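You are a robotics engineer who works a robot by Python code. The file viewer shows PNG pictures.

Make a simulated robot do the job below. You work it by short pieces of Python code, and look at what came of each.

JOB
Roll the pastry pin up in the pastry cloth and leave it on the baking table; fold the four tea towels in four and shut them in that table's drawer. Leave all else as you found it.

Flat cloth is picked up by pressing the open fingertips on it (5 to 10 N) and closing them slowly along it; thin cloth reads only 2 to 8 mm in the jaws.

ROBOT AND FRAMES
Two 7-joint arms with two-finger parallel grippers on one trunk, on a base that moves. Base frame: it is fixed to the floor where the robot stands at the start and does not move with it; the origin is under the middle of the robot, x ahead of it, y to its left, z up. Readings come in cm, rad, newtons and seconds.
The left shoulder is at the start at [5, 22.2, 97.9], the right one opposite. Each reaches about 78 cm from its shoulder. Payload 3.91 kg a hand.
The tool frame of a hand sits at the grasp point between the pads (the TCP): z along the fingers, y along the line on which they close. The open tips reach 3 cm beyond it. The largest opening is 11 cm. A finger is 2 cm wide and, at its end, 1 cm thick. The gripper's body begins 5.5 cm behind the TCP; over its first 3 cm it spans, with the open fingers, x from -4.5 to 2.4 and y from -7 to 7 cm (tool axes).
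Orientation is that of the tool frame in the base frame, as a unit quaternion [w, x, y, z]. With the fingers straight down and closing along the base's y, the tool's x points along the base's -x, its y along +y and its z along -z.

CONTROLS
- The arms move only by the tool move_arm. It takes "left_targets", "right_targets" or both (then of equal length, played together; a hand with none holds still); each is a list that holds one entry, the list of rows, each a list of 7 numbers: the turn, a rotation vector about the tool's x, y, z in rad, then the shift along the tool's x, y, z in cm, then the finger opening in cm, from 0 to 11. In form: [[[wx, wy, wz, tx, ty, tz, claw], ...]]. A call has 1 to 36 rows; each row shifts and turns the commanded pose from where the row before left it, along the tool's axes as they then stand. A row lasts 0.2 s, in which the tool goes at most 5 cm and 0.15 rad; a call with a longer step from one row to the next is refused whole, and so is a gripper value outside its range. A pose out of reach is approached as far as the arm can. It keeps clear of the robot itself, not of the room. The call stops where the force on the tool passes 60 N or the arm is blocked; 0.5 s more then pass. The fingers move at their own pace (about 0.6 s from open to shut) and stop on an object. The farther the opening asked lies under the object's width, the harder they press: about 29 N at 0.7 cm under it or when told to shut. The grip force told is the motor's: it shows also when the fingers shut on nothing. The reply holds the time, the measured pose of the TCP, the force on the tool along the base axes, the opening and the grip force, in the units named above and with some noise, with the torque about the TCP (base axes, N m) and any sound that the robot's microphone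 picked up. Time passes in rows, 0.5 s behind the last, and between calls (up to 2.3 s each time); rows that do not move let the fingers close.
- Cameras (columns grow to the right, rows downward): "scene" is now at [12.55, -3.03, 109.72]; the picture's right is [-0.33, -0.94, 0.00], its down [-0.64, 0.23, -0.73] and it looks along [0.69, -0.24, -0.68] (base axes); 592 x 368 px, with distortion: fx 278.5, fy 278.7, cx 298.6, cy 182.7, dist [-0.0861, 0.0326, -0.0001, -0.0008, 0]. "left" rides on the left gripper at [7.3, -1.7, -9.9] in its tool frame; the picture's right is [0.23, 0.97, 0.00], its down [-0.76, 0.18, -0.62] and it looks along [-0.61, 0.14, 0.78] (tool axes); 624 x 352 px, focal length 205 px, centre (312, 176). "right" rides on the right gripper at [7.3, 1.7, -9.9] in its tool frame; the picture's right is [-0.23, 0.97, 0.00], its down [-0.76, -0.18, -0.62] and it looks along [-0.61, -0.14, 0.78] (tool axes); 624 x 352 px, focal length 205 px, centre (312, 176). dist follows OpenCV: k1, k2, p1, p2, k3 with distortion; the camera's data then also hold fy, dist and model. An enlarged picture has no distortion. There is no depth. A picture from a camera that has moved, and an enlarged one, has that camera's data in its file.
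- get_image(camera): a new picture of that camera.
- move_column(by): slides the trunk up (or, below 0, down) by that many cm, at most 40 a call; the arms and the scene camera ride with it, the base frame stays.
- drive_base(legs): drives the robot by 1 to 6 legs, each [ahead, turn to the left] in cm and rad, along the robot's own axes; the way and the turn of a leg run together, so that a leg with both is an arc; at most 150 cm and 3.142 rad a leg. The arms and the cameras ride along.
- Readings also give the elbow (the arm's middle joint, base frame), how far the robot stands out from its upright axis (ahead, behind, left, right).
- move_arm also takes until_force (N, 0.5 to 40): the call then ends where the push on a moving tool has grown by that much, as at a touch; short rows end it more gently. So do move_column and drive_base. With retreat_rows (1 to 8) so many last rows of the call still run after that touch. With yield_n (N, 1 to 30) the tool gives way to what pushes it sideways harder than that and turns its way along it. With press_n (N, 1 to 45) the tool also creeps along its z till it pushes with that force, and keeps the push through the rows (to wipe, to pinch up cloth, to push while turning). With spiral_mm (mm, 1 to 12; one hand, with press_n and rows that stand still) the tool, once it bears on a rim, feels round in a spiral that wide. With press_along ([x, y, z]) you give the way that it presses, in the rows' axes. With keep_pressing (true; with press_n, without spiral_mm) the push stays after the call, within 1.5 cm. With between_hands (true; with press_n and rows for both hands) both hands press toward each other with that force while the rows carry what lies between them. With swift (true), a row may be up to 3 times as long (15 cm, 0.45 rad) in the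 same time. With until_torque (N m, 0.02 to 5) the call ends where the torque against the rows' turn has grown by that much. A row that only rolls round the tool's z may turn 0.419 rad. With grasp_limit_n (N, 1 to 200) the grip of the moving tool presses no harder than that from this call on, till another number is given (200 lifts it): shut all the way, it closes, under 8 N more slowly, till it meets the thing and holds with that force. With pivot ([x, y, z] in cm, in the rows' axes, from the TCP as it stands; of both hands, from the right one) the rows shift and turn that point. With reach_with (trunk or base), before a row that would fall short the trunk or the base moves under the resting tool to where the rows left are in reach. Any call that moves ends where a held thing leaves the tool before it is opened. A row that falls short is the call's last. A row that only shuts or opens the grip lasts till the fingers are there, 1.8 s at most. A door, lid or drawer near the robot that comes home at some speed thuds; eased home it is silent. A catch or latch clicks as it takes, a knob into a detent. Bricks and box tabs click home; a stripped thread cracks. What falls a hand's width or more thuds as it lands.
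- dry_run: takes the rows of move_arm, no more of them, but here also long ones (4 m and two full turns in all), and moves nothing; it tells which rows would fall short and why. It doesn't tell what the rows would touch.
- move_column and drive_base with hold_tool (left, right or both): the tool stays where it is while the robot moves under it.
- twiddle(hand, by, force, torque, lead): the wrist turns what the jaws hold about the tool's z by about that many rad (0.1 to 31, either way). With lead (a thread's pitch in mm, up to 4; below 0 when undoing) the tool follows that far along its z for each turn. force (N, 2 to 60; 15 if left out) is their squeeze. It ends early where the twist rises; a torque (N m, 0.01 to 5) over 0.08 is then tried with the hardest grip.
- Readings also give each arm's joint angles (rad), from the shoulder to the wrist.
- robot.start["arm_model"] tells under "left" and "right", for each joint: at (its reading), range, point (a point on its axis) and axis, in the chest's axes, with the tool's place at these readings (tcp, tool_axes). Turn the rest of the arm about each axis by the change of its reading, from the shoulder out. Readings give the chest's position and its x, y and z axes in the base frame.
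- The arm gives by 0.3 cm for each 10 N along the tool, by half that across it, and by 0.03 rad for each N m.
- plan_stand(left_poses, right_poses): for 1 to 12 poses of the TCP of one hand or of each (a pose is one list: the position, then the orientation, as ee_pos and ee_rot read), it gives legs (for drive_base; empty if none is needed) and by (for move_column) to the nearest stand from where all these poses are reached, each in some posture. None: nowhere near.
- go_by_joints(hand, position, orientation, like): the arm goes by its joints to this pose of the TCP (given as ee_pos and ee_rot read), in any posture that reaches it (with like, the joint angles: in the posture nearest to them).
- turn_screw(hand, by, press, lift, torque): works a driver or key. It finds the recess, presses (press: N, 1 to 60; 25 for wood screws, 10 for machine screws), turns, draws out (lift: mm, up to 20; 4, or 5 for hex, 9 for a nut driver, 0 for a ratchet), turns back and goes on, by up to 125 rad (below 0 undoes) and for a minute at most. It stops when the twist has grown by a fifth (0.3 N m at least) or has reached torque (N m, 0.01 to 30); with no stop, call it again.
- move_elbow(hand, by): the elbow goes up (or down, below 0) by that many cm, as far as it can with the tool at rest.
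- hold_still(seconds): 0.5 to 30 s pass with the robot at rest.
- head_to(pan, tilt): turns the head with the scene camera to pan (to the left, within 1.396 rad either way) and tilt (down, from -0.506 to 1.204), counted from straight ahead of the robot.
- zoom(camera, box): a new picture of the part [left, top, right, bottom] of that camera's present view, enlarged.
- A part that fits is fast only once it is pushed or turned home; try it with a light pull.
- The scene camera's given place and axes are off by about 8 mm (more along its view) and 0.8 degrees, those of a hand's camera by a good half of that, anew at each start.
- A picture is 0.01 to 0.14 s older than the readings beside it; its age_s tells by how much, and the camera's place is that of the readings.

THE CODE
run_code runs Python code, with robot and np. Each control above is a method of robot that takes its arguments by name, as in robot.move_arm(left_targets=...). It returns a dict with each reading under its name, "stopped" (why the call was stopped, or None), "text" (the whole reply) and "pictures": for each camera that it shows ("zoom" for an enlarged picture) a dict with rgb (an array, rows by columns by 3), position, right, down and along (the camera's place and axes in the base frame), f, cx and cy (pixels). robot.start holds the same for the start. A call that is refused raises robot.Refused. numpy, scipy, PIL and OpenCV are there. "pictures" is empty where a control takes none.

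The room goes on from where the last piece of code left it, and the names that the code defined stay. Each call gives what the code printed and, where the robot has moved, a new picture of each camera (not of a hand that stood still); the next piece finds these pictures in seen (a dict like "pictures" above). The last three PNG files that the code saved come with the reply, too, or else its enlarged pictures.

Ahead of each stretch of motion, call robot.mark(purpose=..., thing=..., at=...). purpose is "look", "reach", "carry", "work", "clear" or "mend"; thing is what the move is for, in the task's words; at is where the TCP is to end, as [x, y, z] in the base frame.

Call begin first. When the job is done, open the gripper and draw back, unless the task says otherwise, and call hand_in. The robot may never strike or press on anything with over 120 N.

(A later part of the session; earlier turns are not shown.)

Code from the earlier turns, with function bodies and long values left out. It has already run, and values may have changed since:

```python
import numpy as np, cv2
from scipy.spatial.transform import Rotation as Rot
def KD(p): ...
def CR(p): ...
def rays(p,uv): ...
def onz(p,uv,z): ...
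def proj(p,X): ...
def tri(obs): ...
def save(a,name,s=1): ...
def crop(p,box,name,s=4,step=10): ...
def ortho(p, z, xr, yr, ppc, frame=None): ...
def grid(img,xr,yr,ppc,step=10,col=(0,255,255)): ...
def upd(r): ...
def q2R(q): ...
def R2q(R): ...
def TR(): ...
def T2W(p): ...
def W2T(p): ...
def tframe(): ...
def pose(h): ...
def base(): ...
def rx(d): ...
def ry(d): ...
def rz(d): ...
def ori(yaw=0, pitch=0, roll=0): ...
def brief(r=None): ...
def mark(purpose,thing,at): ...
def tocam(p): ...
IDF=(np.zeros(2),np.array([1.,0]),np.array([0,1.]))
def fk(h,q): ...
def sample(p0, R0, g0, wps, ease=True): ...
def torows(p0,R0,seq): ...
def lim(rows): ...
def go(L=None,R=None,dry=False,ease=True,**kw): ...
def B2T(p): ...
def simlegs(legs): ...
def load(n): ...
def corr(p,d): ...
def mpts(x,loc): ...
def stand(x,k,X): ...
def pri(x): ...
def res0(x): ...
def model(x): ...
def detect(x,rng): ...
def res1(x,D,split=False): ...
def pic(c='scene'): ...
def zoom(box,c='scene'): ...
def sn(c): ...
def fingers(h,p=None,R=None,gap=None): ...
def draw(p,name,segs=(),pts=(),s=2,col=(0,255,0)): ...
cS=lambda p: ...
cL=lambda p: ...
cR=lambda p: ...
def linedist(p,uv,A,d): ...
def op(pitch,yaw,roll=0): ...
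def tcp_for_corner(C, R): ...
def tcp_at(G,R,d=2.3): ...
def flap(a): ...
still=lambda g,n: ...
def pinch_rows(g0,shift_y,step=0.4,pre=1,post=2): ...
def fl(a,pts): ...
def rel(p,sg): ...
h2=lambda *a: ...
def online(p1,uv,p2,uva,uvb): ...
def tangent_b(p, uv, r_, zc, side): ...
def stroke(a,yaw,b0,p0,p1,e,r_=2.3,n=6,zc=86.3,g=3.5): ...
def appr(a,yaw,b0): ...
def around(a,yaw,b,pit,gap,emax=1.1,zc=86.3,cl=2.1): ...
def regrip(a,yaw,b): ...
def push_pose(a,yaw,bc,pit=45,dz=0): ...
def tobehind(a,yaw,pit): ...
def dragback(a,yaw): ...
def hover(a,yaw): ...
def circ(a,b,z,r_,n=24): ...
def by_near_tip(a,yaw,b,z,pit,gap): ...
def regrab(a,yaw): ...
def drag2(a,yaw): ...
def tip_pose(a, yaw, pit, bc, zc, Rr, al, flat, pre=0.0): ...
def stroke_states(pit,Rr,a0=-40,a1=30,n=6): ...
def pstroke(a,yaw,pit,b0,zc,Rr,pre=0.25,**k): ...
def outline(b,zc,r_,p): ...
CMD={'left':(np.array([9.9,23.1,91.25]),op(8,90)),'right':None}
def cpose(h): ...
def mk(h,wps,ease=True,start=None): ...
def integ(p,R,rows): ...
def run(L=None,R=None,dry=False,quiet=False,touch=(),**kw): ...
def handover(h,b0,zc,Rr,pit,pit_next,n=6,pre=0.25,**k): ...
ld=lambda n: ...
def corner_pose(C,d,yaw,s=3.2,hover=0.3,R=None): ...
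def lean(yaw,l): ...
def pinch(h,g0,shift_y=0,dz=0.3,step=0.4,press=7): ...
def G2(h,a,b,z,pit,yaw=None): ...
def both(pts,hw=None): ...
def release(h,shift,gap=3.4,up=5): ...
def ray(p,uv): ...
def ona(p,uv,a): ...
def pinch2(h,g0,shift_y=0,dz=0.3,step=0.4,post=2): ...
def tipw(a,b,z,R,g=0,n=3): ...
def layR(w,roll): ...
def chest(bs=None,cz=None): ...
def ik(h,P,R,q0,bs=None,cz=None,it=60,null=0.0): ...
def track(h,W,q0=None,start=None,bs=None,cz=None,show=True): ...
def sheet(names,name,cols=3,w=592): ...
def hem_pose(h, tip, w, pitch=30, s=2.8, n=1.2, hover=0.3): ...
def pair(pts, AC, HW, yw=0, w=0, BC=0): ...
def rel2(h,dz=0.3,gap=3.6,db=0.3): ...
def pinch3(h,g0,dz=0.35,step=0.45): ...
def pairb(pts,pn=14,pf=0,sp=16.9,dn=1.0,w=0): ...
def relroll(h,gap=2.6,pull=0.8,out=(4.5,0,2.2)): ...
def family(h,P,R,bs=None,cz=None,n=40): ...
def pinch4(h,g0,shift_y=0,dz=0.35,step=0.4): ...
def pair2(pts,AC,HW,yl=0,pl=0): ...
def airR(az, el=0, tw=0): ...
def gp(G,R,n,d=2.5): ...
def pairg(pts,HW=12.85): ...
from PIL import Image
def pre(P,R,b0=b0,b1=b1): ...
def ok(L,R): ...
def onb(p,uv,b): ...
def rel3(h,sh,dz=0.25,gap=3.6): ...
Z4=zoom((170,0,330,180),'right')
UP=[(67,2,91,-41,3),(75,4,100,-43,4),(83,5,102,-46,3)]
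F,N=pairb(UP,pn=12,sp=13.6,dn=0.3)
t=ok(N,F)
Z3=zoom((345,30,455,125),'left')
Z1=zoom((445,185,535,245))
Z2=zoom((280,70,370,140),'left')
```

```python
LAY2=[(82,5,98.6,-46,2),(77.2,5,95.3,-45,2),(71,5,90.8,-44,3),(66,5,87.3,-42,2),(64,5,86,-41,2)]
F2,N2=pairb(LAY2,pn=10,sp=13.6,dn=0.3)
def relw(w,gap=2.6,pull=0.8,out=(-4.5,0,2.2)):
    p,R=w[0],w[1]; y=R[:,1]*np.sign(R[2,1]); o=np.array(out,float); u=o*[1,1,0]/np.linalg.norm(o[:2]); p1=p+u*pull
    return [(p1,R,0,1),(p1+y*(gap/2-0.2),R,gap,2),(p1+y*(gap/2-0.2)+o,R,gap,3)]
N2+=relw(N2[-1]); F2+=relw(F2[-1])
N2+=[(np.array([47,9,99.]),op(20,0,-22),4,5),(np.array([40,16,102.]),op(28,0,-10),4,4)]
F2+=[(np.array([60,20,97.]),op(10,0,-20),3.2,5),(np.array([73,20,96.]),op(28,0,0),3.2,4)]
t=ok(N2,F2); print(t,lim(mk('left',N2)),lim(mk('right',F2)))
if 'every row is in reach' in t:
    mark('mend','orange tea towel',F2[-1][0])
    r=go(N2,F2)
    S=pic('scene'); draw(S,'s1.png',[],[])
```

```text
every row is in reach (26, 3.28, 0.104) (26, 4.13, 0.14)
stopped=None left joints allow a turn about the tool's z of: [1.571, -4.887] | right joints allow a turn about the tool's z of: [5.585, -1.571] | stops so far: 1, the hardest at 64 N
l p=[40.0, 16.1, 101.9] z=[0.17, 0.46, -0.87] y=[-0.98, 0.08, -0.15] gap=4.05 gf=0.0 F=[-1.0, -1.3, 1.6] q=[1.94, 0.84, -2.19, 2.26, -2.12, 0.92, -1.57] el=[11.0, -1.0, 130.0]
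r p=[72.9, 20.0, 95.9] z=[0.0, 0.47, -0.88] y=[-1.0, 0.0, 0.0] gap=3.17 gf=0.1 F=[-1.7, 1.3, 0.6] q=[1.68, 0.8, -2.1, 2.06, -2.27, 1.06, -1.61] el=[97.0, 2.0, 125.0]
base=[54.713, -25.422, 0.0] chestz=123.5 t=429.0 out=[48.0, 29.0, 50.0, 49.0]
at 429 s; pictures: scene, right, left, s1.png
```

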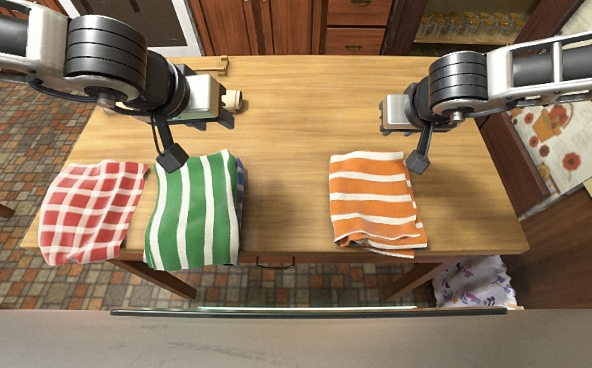

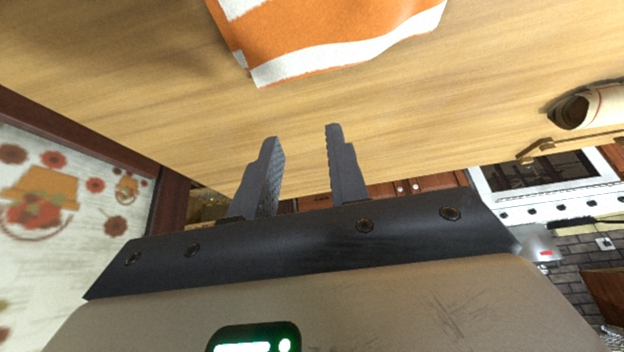

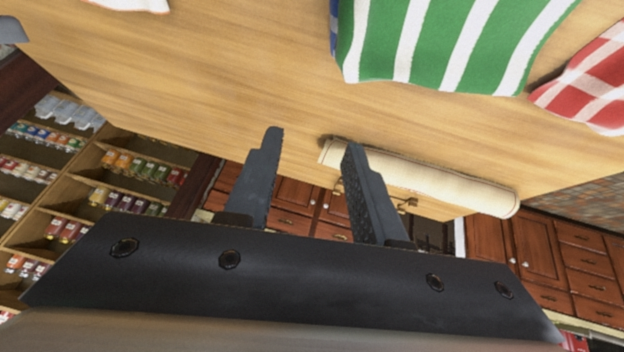

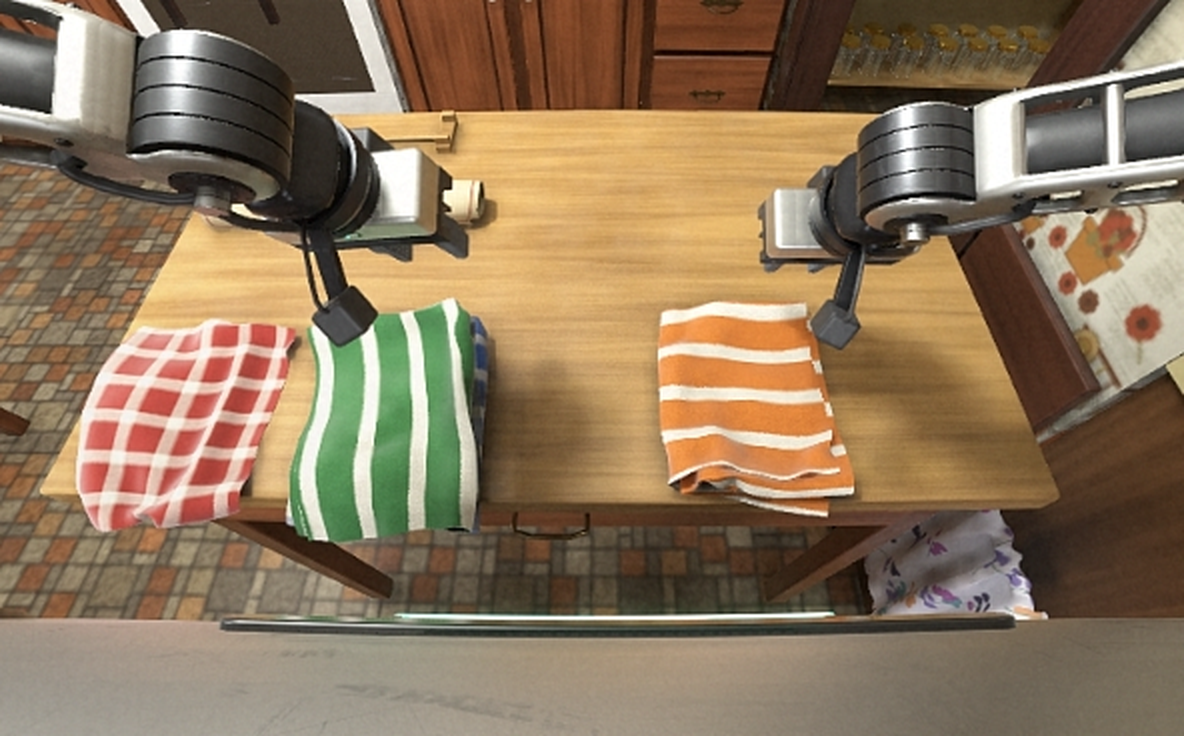

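```python
Z1=zoom((325,205,440,270)); Image.fromarray(Z1['rgb'].astype(np.uint8)).resize((Z1['rgb'].shape[1]*2,Z1['rgb'].shape[0]*2),Image.LANCZOS).save('z1.png')
save(grid(ortho(Z1,84.6,(58,84),(-5,10),36,IDF),(58,84),(-5,10),36,1),'o1.png')
```

```text
at 429 s; pictures: z1.png, o1.png
```

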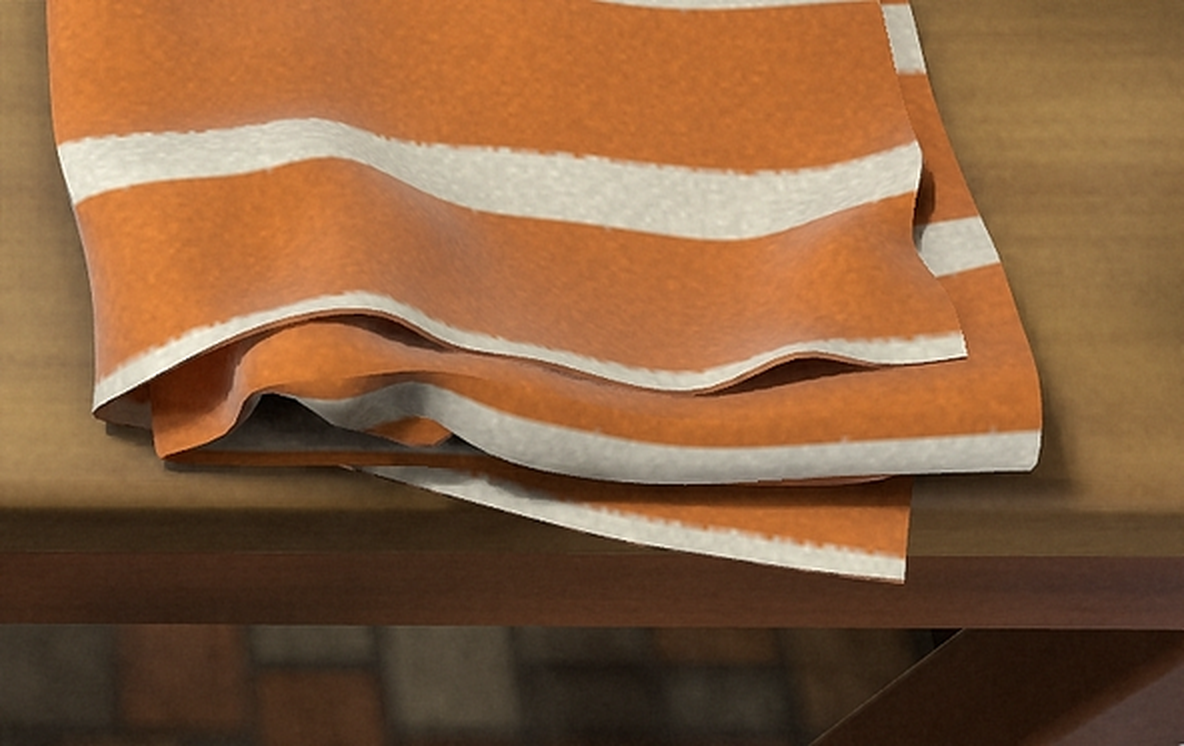

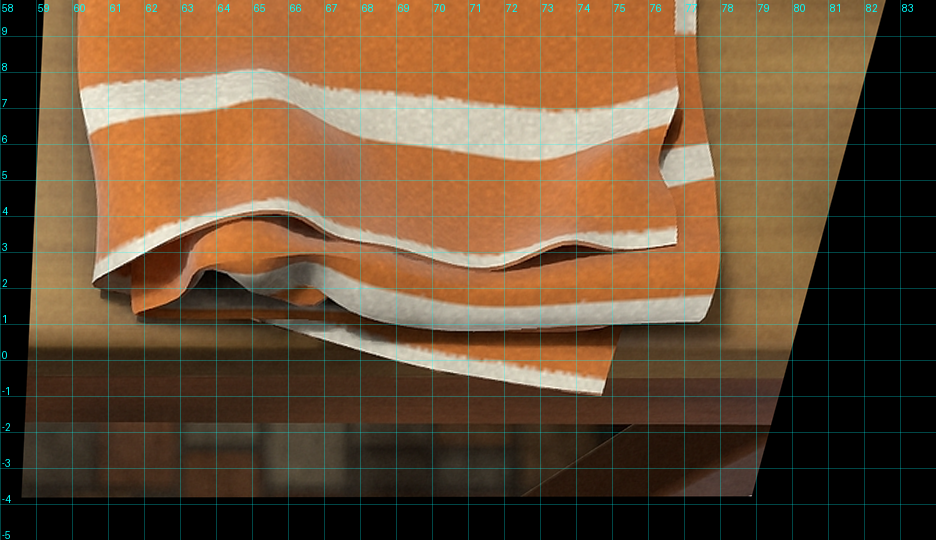

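```python
mark('mend','orange tea towel',[72.9,3,96])
r=upd(robot.drive_base(legs=[[-17,0]])); brief(r)
CMD['left']=None; CMD['right']=None
S=pic('scene'); B=pic('right')
Z1=zoom((290,120,420,215)); Image.fromarray(Z1['rgb'].astype(np.uint8)).resize((Z1['rgb'].shape[1]*2,Z1['rgb'].shape[0]*2),Image.LANCZOS).save('z1.png')
save(grid(ortho(B,84.8,(58,84),(-5,10),36,IDF),(58,84),(-5,10),36,1),'o1.png')
```

```text
stopped=None stops so far: 1, the hardest at 64 N
l p=[40.2, -1.0, 101.9] z=[0.17, 0.46, -0.87] y=[-0.98, 0.08, -0.15] gap=4.05 gf=0.0 F=[-2.0, -0.8, 1.4] q=[1.94, 0.84, -2.19, 2.26, -2.12, 0.92, -1.57] el=[12.0, -18.0, 130.0]
r p=[73.0, 2.9, 95.9] z=[0.0, 0.47, -0.88] y=[-1.0, 0.01, 0.0] gap=3.17 gf=0.2 F=[-0.2, -0.2, 0.6] q=[1.68, 0.8, -2.09, 2.06, -2.27, 1.06, -1.61] el=[97.0, -16.0, 125.0]
base=[55.106, -42.443, 0.004] chestz=123.5 t=430.8 out=[48.0, 29.0, 50.0, 49.0]
at 431 s; pictures: scene, right, left, z1.png, o1.png
```

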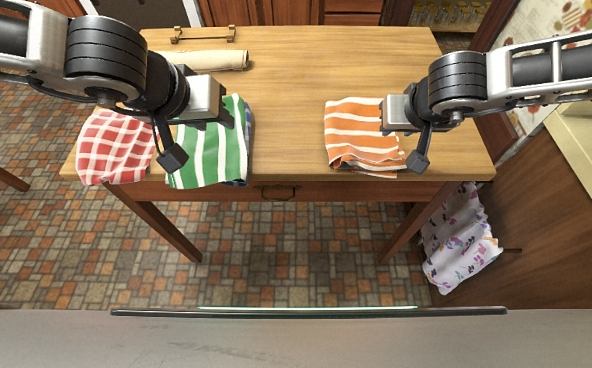

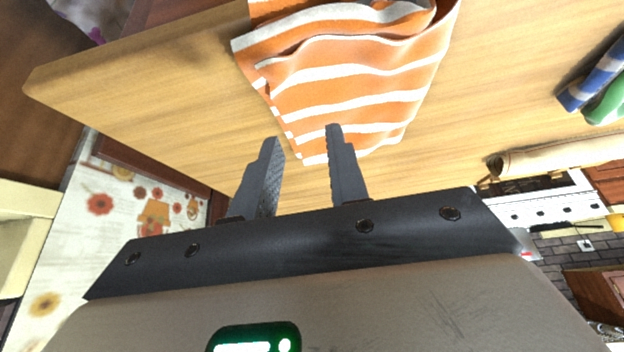

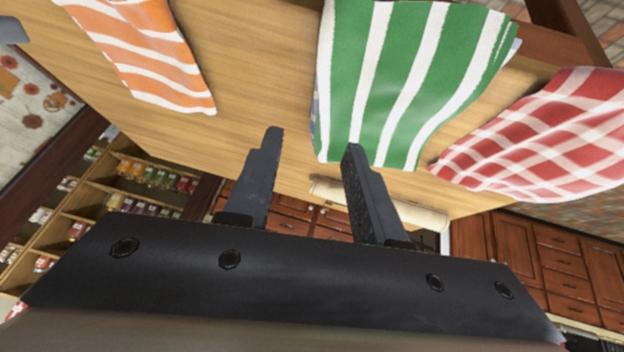

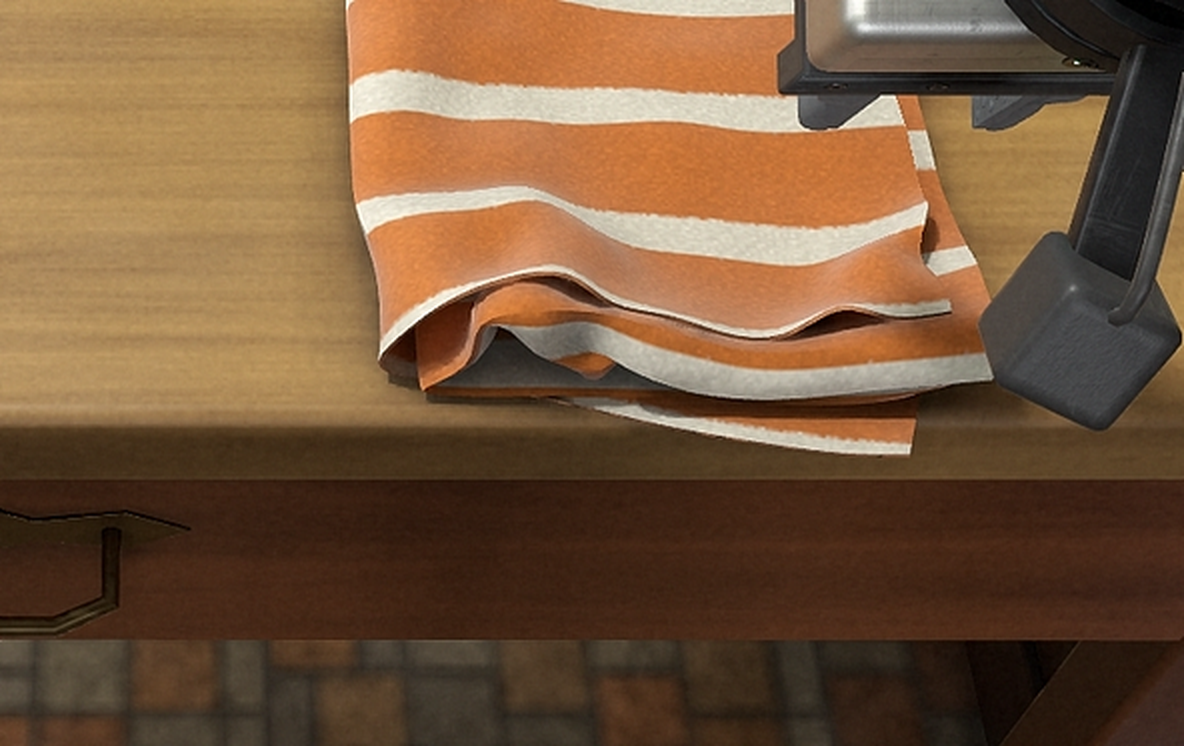

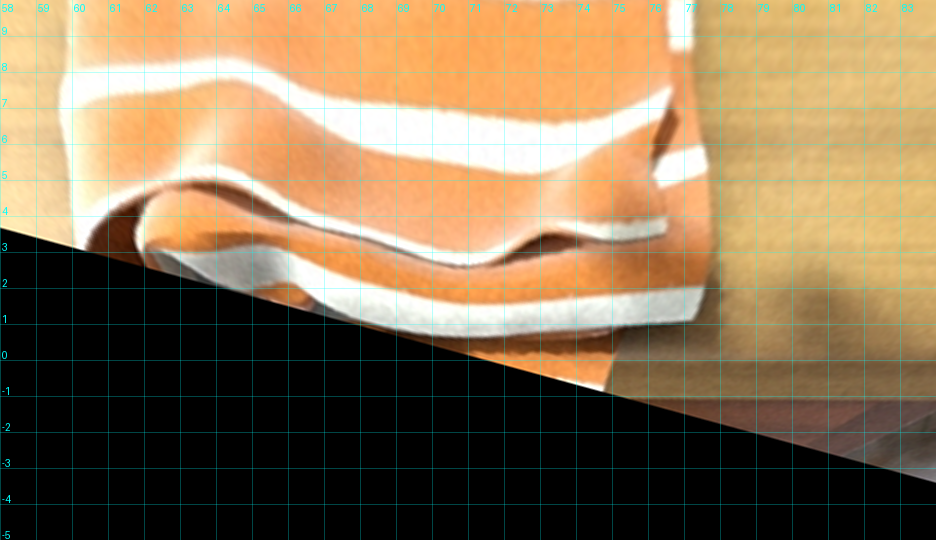

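```python
Z2=zoom((225,20,325,90),'right'); Image.fromarray(Z2['rgb'].astype(np.uint8)).resize((1248,704),Image.LANCZOS).save('z2.png')
print('C1',tri([(Z1,(950/2,313/2)),(B,(254.5,67))]))
print('ridge',tri([(Z1,(845/2,311/2)),(B,(289,56))]))
print('trough',tri([(Z1,(765/2,339/2)),(B,(316,36))]))
```

```text
C1 (array([76.19328869,  3.01888703, 85.7475985 ]), [0.06, 0.06])
ridge (array([73.07395517,  2.52959272, 86.41735127]), [0.01, 0.01])
trough (array([70.79398575,  1.67563653, 86.35047294]), [0.01, 0.01])
at 431 s; pictures: z2.png
```

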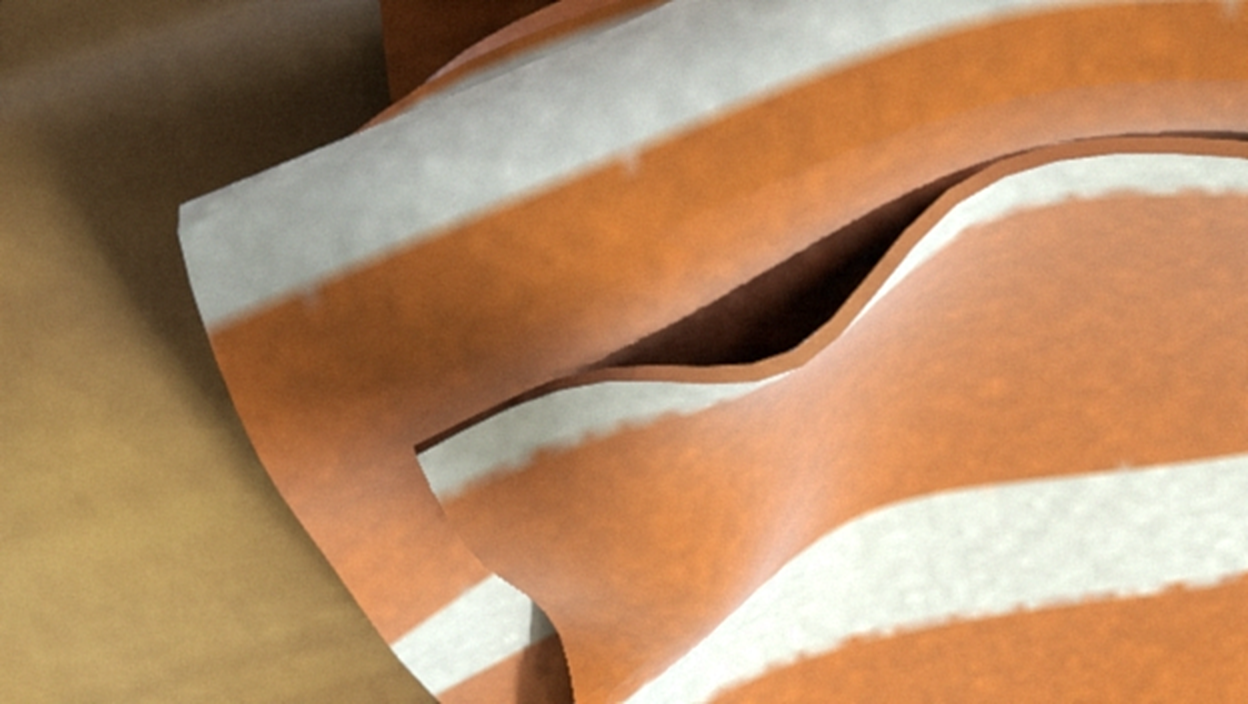

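```python
PR,RR=hem_pose('right',(76.1,2.9),4,hover=1.0)
WR=[(PR+[0,-0.3,2.5],RR,3.2,2),(PR,RR,3.2,3)]
t=ok(None,WR); print(t,PR)
if 'every row is in reach' in t:
    mark('mend','orange tea towel',PR)
    r=go(None,WR)
    rb,dn=pinch3('right',3.2)
    if r['stopped'] is None:
        r=run(None,rb,press_n=6,press_along=dn)
    Z2=zoom((240,80,370,170),'right'); Image.fromarray(Z2['rgb'].astype(np.uint8)).resize((1248,704),Image.LANCZOS).save('z2.png')
```

```text
every row is in reach [73.26733672  3.26932847 88.19807621]
stopped=None right joints allow a turn about the tool's z of: [5.585, -1.745] | stops so far: 1, the hardest at 64 N
l p=[40.2, -1.0, 101.9] z=[0.17, 0.46, -0.87] y=[-0.98, 0.09, -0.15] gap=4.05 gf=0.1 F=[-1.8, -0.8, 1.1] q=[1.94, 0.84, -2.19, 2.26, -2.12, 0.92, -1.57] el=[12.0, -18.0, 130.0]
r p=[73.3, 3.3, 88.2] z=[-0.03, 0.5, -0.87] y=[-1.0, -0.07, -0.0] gap=3.17 gf=0.0 F=[1.4, -1.4, 1.8] q=[1.48, 0.76, -2.14, 1.93, -2.52, 0.92, -1.57] el=[96.0, -15.0, 120.0]
base=[55.106, -42.497, 0.004] chestz=123.5 t=432.0 out=[48.0, 29.0, 50.0, 49.0]
stopped=None right joints allow a turn about the tool's z of: [5.585, -1.745] | stops so far: 1, the hardest at 64 N
l p=[40.2, -1.0, 101.9] z=[0.17, 0.46, -0.87] y=[-0.98, 0.08, -0.15] gap=4.05 gf=0.1 F=[-1.9, -1.1, 1.2] q=[1.94, 0.84, -2.19, 2.26, -2.12, 0.92, -1.57] el=[12.0, -18.0, 130.0]
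r p=[73.3, 3.3, 87.6] z=[-0.03, 0.5, -0.87] y=[-1.0, -0.07, -0.0] gap=0.20 gf=22.9 F=[1.4, 0.1, 5.9] q=[1.46, 0.76, -2.14, 1.91, -2.53, 0.92, -1.56] el=[96.0, -15.0, 120.0]
base=[55.106, -42.497, 0.004] chestz=123.5 t=435.2 out=[48.0, 29.0, 50.0, 48.0]
at 435 s; pictures: scene, right, z2.png
```

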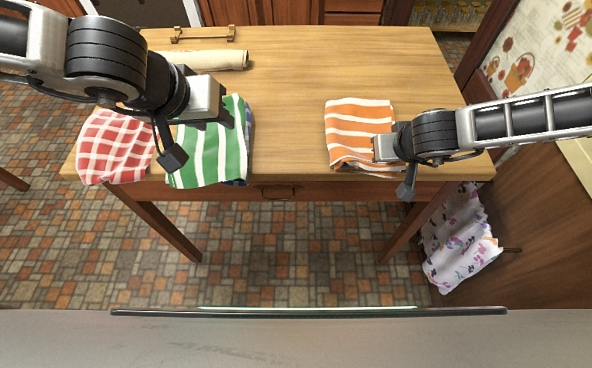

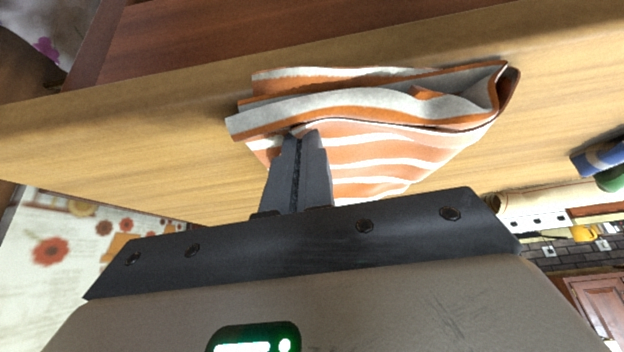

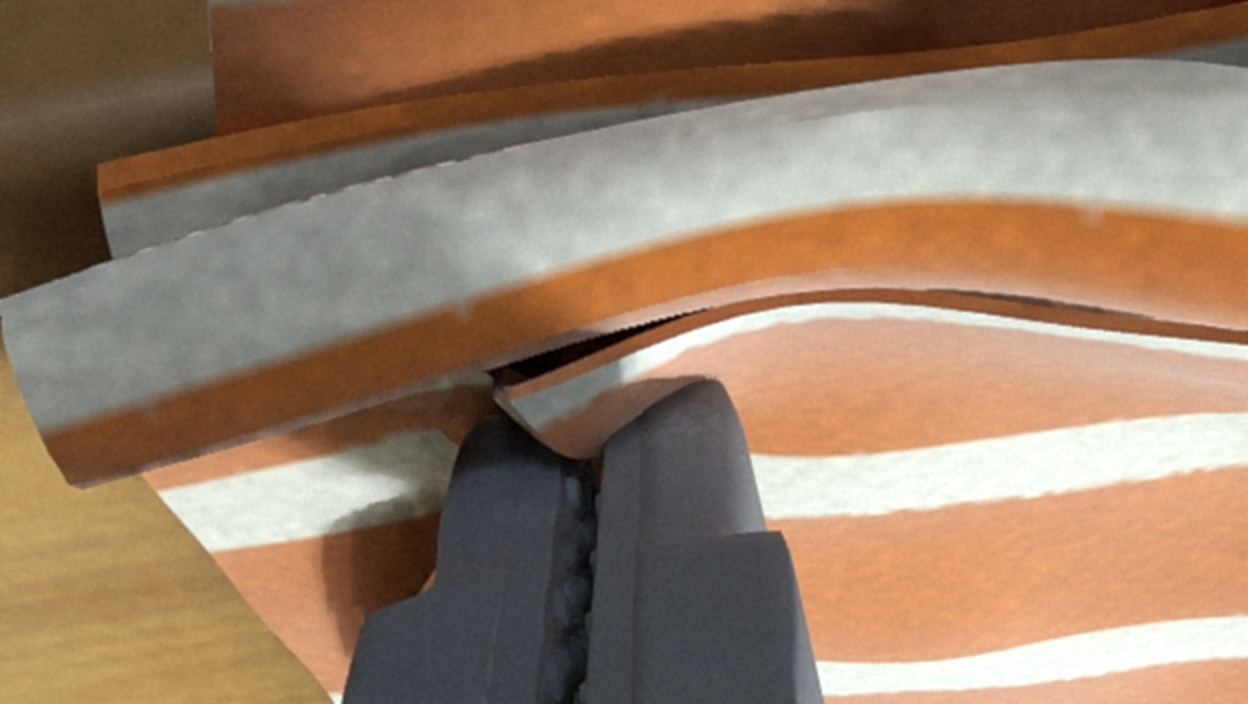

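```python
R30=op(30,0)
WR=[tipw(72.5,5,92,R30,0,3),tipw(70,7,108,R30,0,5),tipw(70,9,124,R30,0,5),tipw(71,10,133,R30,0,4)]
t=ok(None,WR); print(t); track('right',WR)
if 'every row is in reach' in t:
    mark('mend','orange tea towel',WR[-1][0])
    r=go(None,WR)
    S=pic('scene'); draw(S,'s1.png',[],[]); A=pic('left'); draw(A,'a1.png',[],[])
```

```text
every row is in reach
3 [ 1.62  0.78 -2.08  2.05 -2.35  1.06 -1.57] 0.0 0.0 [ 97. -15. 124.]
8 [ 1.95  0.75 -1.89  2.04 -1.87  1.25 -1.79] 0.0 0.0 [ 96. -15. 131.]
13 [ 2.19  0.67 -1.71  1.74 -1.51  1.48 -2.08] 0.0 0.0 [ 94. -17. 137.]
17 [ 2.29  0.58 -1.65  1.45 -1.41  1.62 -2.27] 0.0 0.0 [ 92. -17. 141.]
stopped=None right joints allow a turn about the tool's z of: [5.585, -0.698] | stops so far: 1, the hardest at 64 N
l p=[40.2, -1.0, 101.9] z=[0.17, 0.46, -0.87] y=[-0.98, 0.09, -0.15] gap=4.05 gf=0.0 F=[-2.2, -0.9, 1.5] q=[1.95, 0.84, -2.19, 2.26, -2.12, 0.92, -1.57] el=[12.0, -18.0, 130.0]
r p=[71.2, 8.6, 135.4] z=[-0.0, 0.5, -0.87] y=[-1.0, -0.0, 0.0] gap=0.20 gf=23.1 F=[0.5, -1.6, -0.8] q=[2.28, 0.58, -1.65, 1.44, -1.42, 1.61, -2.29] el=[92.0, -18.0, 140.0]
base=[55.106, -42.497, 0.004] chestz=123.4 t=439.0 out=[54.0, 29.0, 50.0, 43.0]
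at 440 s; pictures: scene, right, s1.png, a1.png
```

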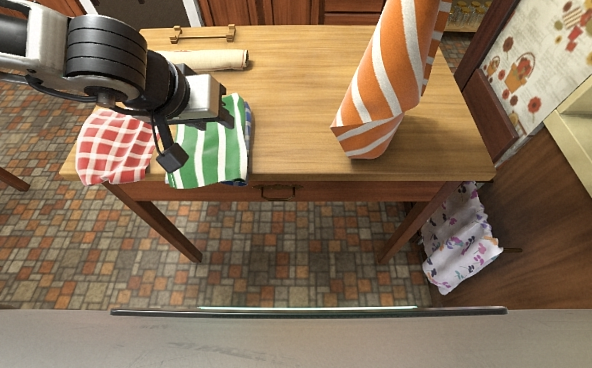

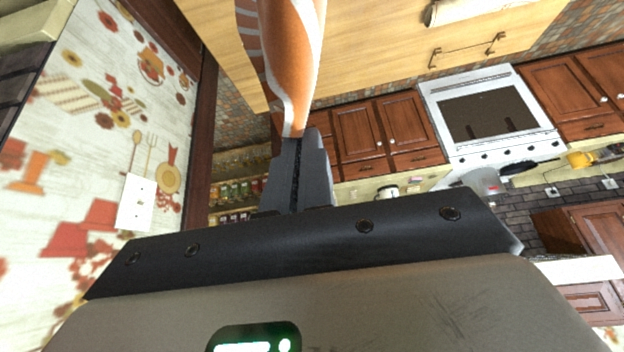

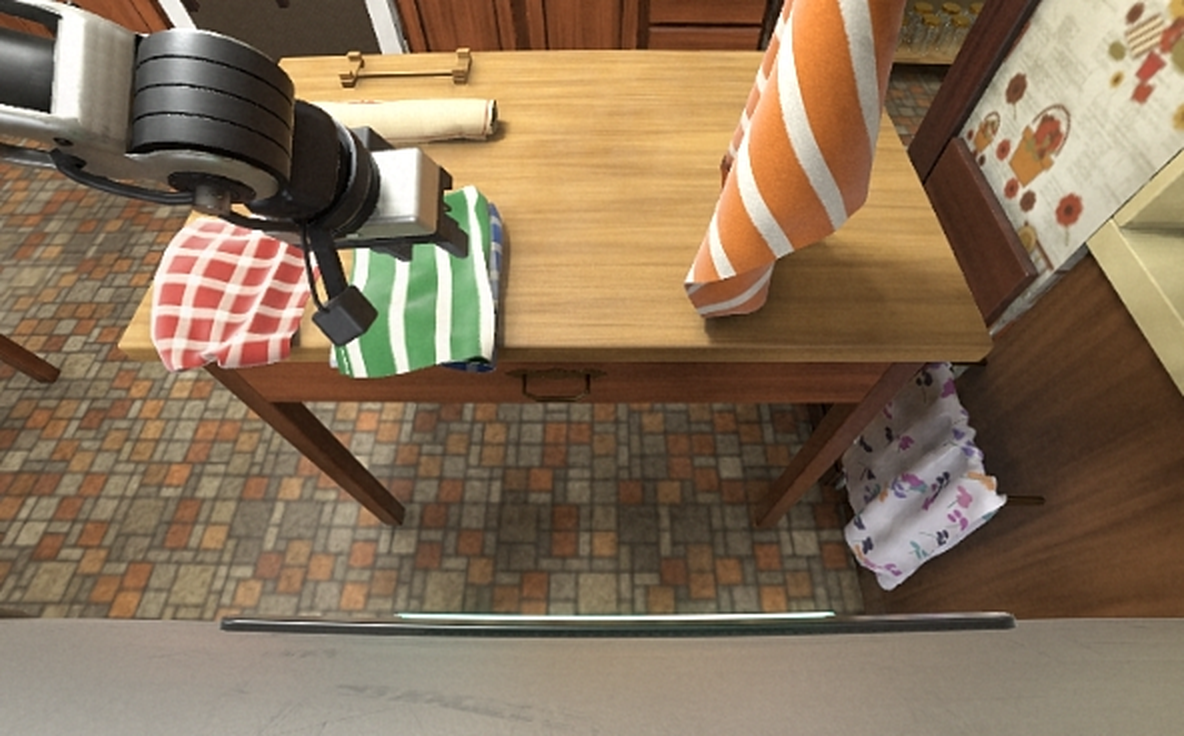

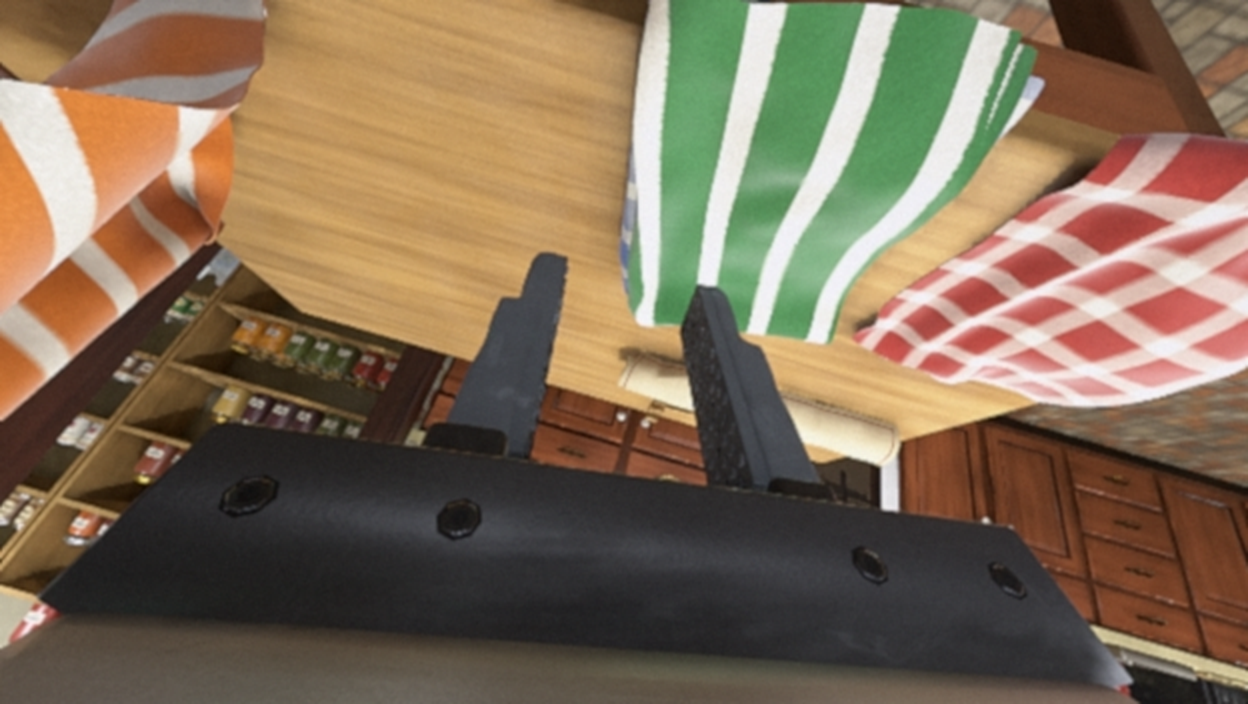

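```python
S=pic('scene'); Z1=zoom((300,0,480,170)); Image.fromarray(Z1['rgb'].astype(np.uint8)).resize((Z1['rgb'].shape[1]*2,Z1['rgb'].shape[0]*2),Image.LANCZOS).save('z1.png')
Z2=zoom((190,0,380,150),'right'); Image.fromarray(Z2['rgb'].astype(np.uint8)).resize((1248,704),Image.LANCZOS).save('z2.png')
Z3=zoom((0,0,200,220),'left'); Image.fromarray(Z3['rgb'].astype(np.uint8)).resize((1248,704),Image.LANCZOS).save('z3.png')
```

```text
at 444 s; pictures: z1.png, z2.png, z3.png
```

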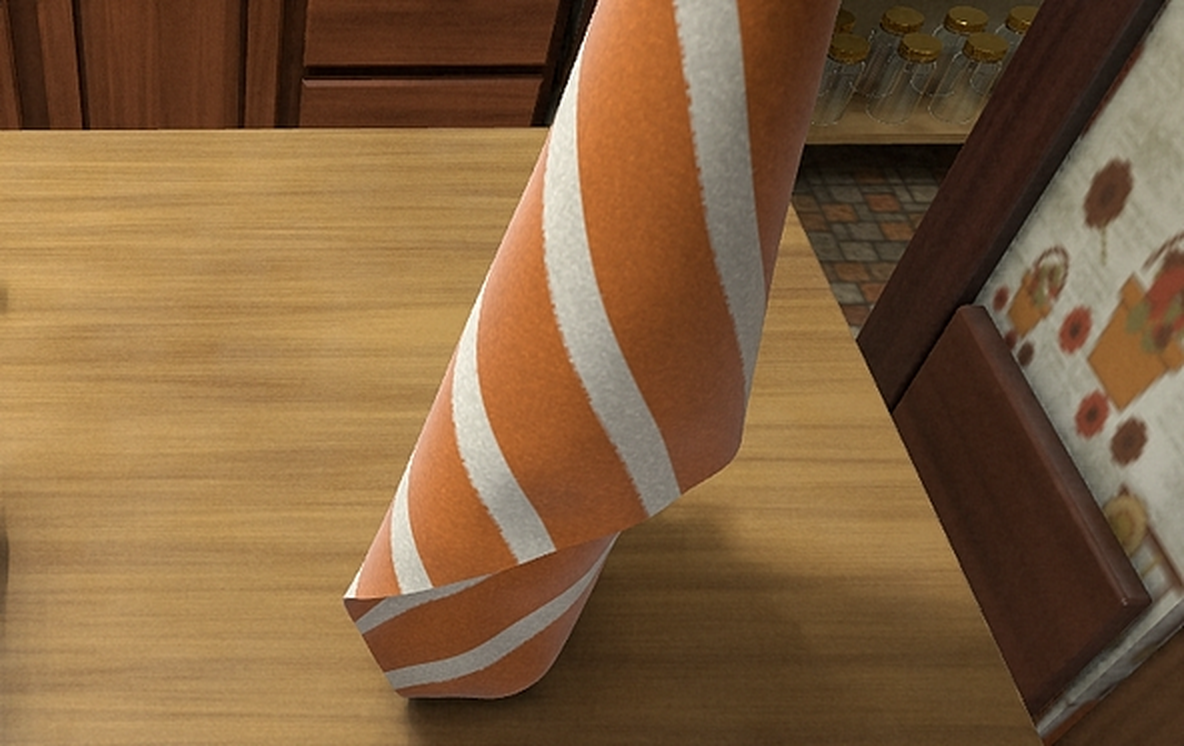

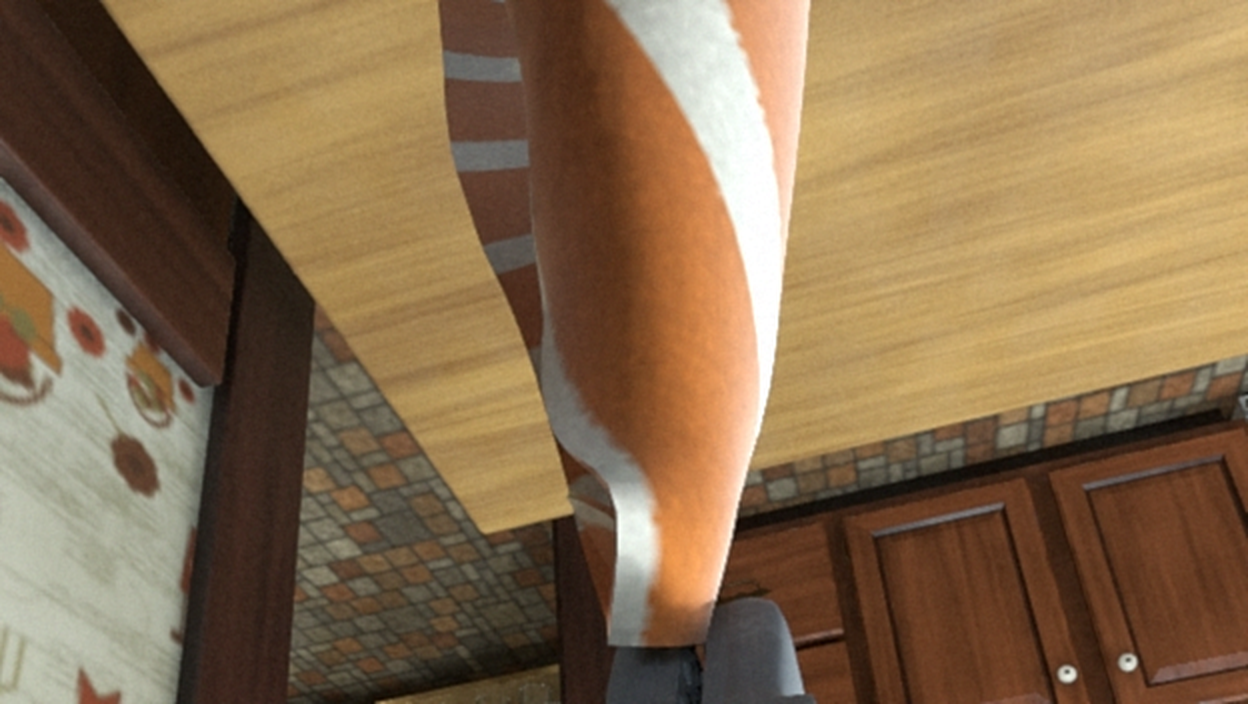

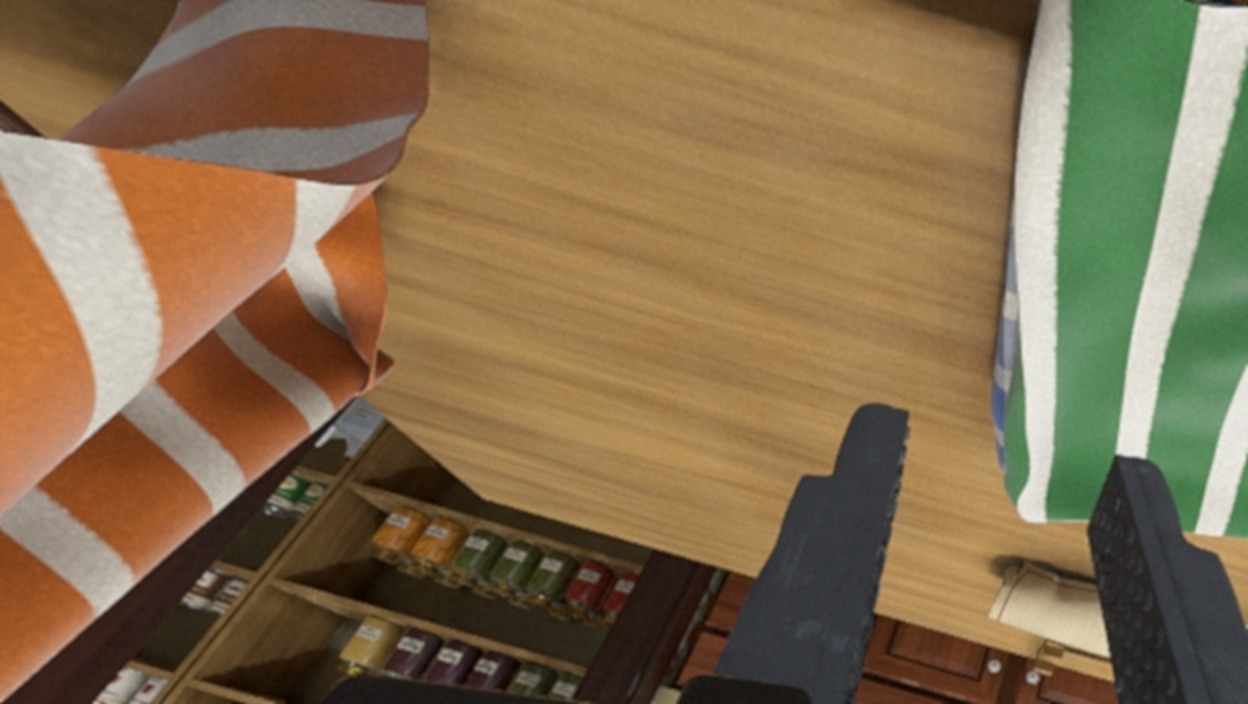

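```python
def HR(head,pitch,spin):
    # fingers head 'head' deg to the left of +b, 'pitch' from the vertical; spin about the tool (0: camera underneath/towards the robot, +: clockwise seen from behind)
    return rz(head)@op(pitch,0)@Rot.from_euler('z',spin,degrees=True).as_matrix()
print(np.round(HR(0,45,90),2)); print(np.round(layR(-90,45),2)); print(np.round(HR(0,45,-90),2)); print(np.round(layR(90,-45),2))
for sp0 in (0,-180):
  for hd in (-40,):
    W=[(np.array([48,-3,102.]),HR(-20,50,sp0/2),3,10),(np.array([62,5,100.]),HR(hd,75,sp0),3,10),
       tipw(55,6,115,HR(-25,55,sp0+45),0,8),tipw(50,3,124,HR(-20,45,sp0+90),0,8),tipw(50,12,131,HR(-20,45,sp0+90),0,5),tipw(50,28,109,HR(-20,45,sp0+90),0,8),tipw(50,4,85.5,HR(-20,45,sp0+90),0,8)]
    print(sp0,hd); track('left',W)
```

```text
[[-1.   -0.    0.  ]
 [-0.    0.71  0.71]
 [-0.    0.71 -0.71]]
[[-1.   -0.   -0.  ]
 [-0.    0.71  0.71]
 [ 0.    0.71 -0.71]]
[[ 1.   -0.    0.  ]
 [-0.   -0.71  0.71]
 [-0.   -0.71 -0.71]]
[[ 1.   -0.    0.  ]
 [-0.   -0.71  0.71]
 [ 0.   -0.71 -0.71]]
0 -40
10 [ 1.76  0.59 -2.17  2.4  -2.79  1.22 -1.27] 0.0 0.0 [ 18. -12. 127.]
20 [ 2.09 -0.37 -2.54  1.88 -2.83  1.06 -0.51] 3.7 0.26 [ 45. -13. 135.]
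28 [ 2.67  0.05 -2.53  2.17 -2.56  0.47 -1.51] 0.0 0.0 [ 32. -22. 149.]
36 [ 2.94  0.19 -2.54  2.22 -1.78  0.35 -2.97] 2.8 0.11 [ 28. -30. 152.]
41 [ 2.94  0.15 -2.54  2.04 -1.77  0.36 -2.97] 5.9 0.27 [ 30. -30. 152.]
49 [ 2.06  0.15 -2.54  1.38 -2.26  0.29 -2.97] 3.0 0.18 [ 30. -11. 136.]
57 [ 1.62  0.66 -2.26  1.99 -2.83  1.06 -2.97] 13.6 0.26 [ 16. -13. 123.]
-180 -40
10 [ 1.41  0.72 -1.83  2.4  -2.81  1.33 -0.01] 0.0 0.0 [ 15. -14. 119.]
20 [-0.01 -0.37 -0.33  1.87 -2.82  0.81 -0.67] 0.0 0.0 [ 44. -36.  96.]
28 [ 0.83  0.12 -0.66  2.17 -2.81  1.79 -0.26] 0.0 0.0 [ 30. -14. 105.]
36 [ 1.4   0.36 -0.75  2.1  -2.16  1.98 -0.64] 0.0 0.0 [ 24.  -9. 120.]
41 [ 1.59  0.28 -0.75  1.61 -2.17  1.84 -0.92] 0.0 0.0 [ 26.  -8. 125.]
49 [ 1.27  0.2  -0.92  1.09 -2.39  1.17 -1.22] 0.0 0.0 [ 28.  -9. 116.]
57 [ 1.81  0.47 -2.54  1.99 -2.83  0.98  0.46] 13.2 0.25 [ 20. -11. 128.]
at 444 s; pictures: none, as the robot has not moved
```

```python
for (p_,y_,r_) in [(10,-100,25),(15,-120,25),(10,-90,35),(15,-140,20)]:
    WR=[tipw(69,8,133,op(p_,y_,r_),0,18)]
    print(p_,y_,r_,ok(None,WR)[:120]); track('right',WR)
for hd in (0,-20,-40,-60):
  for pt in (50,65):
    W=[tipw(56,3,102,HR(hd,pt,0),3,12),tipw(61,8,100,HR(hd,pt,0),3,4)]
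    print(hd,pt,ok(W,None)[:100],np.round(track('left',W,show=False)[0],2))
```

```text
10 -100 25 every row is in reach
18 [ 2.23  0.6  -1.67  1.18 -0.91  1.62 -0.72] 0.0 0.0 [ 92. -17. 139.]
15 -120 25 every row is in reach
18 [ 2.27  0.65 -1.7   1.28 -0.93  1.53 -0.37] 0.0 0.0 [ 94. -18. 139.]
10 -90 35 every row is in reach
18 [ 2.17  0.69 -1.61  1.22 -0.83  1.54 -0.93] 0.0 0.0 [ 95. -17. 137.]
15 -140 20 every row is in reach
18 [ 2.31  0.6  -1.75  1.26 -0.95  1.56 -0.  ] 0.0 0.0 [ 92. -18. 141.]
0 50 every row is in reach [ 1.72 -0.02 -2.02  1.73 -2.37  1.36 -1.14]
0 65 every row is in reach [ 1.6  -0.06 -2.08  1.76 -2.71  1.56 -1.01]
-20 50 every row is in reach [ 1.72  0.17 -2.04  1.86 -2.54  1.07 -1.36]
-20 65 left hand would fall short: row 8, 9, 10 (row 8: joint 5 at its end (1 is at the shoulder); short by [ 2.03 -0.23 -2.54  1.92 -2.81  1.09 -0.52]
-40 50 every row is in reach [ 1.73  0.33 -2.07  1.87 -2.58  0.69 -1.66]
-40 65 left hand would fall short: row 14 (row 14: joint 5, 7 at its end (1 is at the shoulder); short by 1 [ 0.41  0.2  -0.72  1.92 -2.83  0.96 -2.97]
-60 50 every row is in reach [ 1.83  0.36 -2.22  1.76 -2.3   0.21 -2.11]
-60 65 every row is in reach [ 1.41  0.57 -1.84  1.8  -2.81  0.24 -2.05]
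at 446 s; pictures: scene
```

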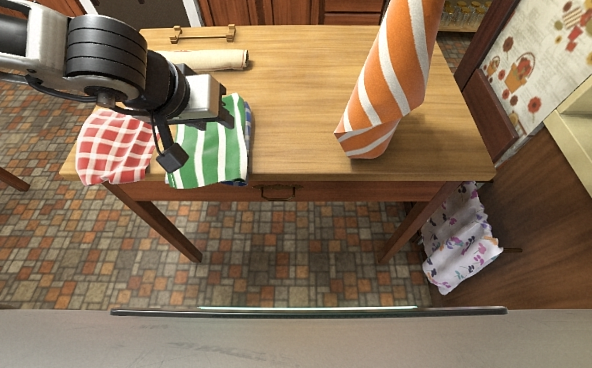

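```python
WR=[tipw(68,9,134,op(15,-130,22),0,19)]
WL=[tipw(51,0,103,HR(-25,50,0),3.5,19)]
t=ok(WL,WR); print(t,lim(mk('right',WR)))
if 'every row is in reach' in t and lim(mk('right',WR))[2]<=0.15:
    mark('mend','orange tea towel',WL[-1][0])
    r=go(WL,WR)
    S=pic('scene'); draw(S,'s1.png',[],[]); A=pic('left'); draw(A,'a1.png',[],[])
```

```text
every row is in reach (19, 0.16, 0.157)
at 446 s; pictures: scene
```

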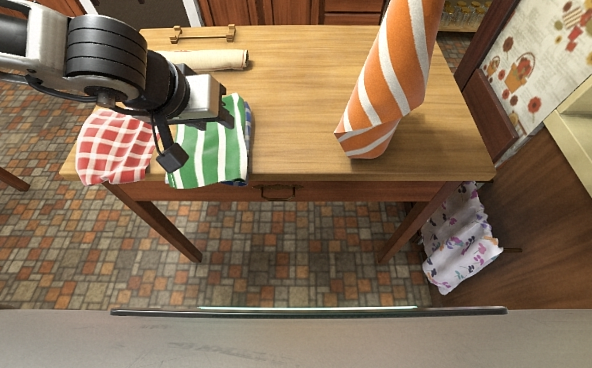

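```python
WR=[tipw(68,9,134,op(15,-130,22),0,21)]
WL=[tipw(51,0,103,HR(-25,50,0),3.5,21)]
print(lim(mk('right',WR)))
mark('mend','orange tea towel',WL[-1][0])
r=go(WL,WR)
S=pic('scene'); draw(S,'s1.png',[],[]); A=pic('left'); draw(A,'a1.png',[],[])
```

```text
(21, 0.15, 0.142)
stopped=None left joints allow a turn about the tool's z of: [2.269, -5.411] | right joints allow a turn about the tool's z of: [3.491, -2.793] | stops so far: 1, the hardest at 64 N
l p=[50.0, -2.1, 104.9] z=[0.32, 0.7, -0.64] y=[-0.91, 0.42, -0.0] gap=3.43 gf=0.1 F=[-3.1, -1.6, 0.5] q=[1.84, 0.58, -2.11, 2.37, -2.67, 1.12, -1.37] el=[18.0, -12.0, 129.0]
r p=[69.2, 8.3, 136.6] z=[-0.38, 0.24, -0.89] y=[0.6, 0.8, -0.04] gap=0.18 gf=23.3 F=[1.8, -0.9, -1.1] q=[2.28, 0.55, -1.72, 1.16, -0.94, 1.57, -0.21] el=[91.0, -17.0, 140.0]
base=[55.106, -42.497, 0.004] chestz=123.5 t=450.3 out=[56.0, 29.0, 44.0, 43.0]
at 451 s; pictures: scene, right, left, s1.png, a1.png
```

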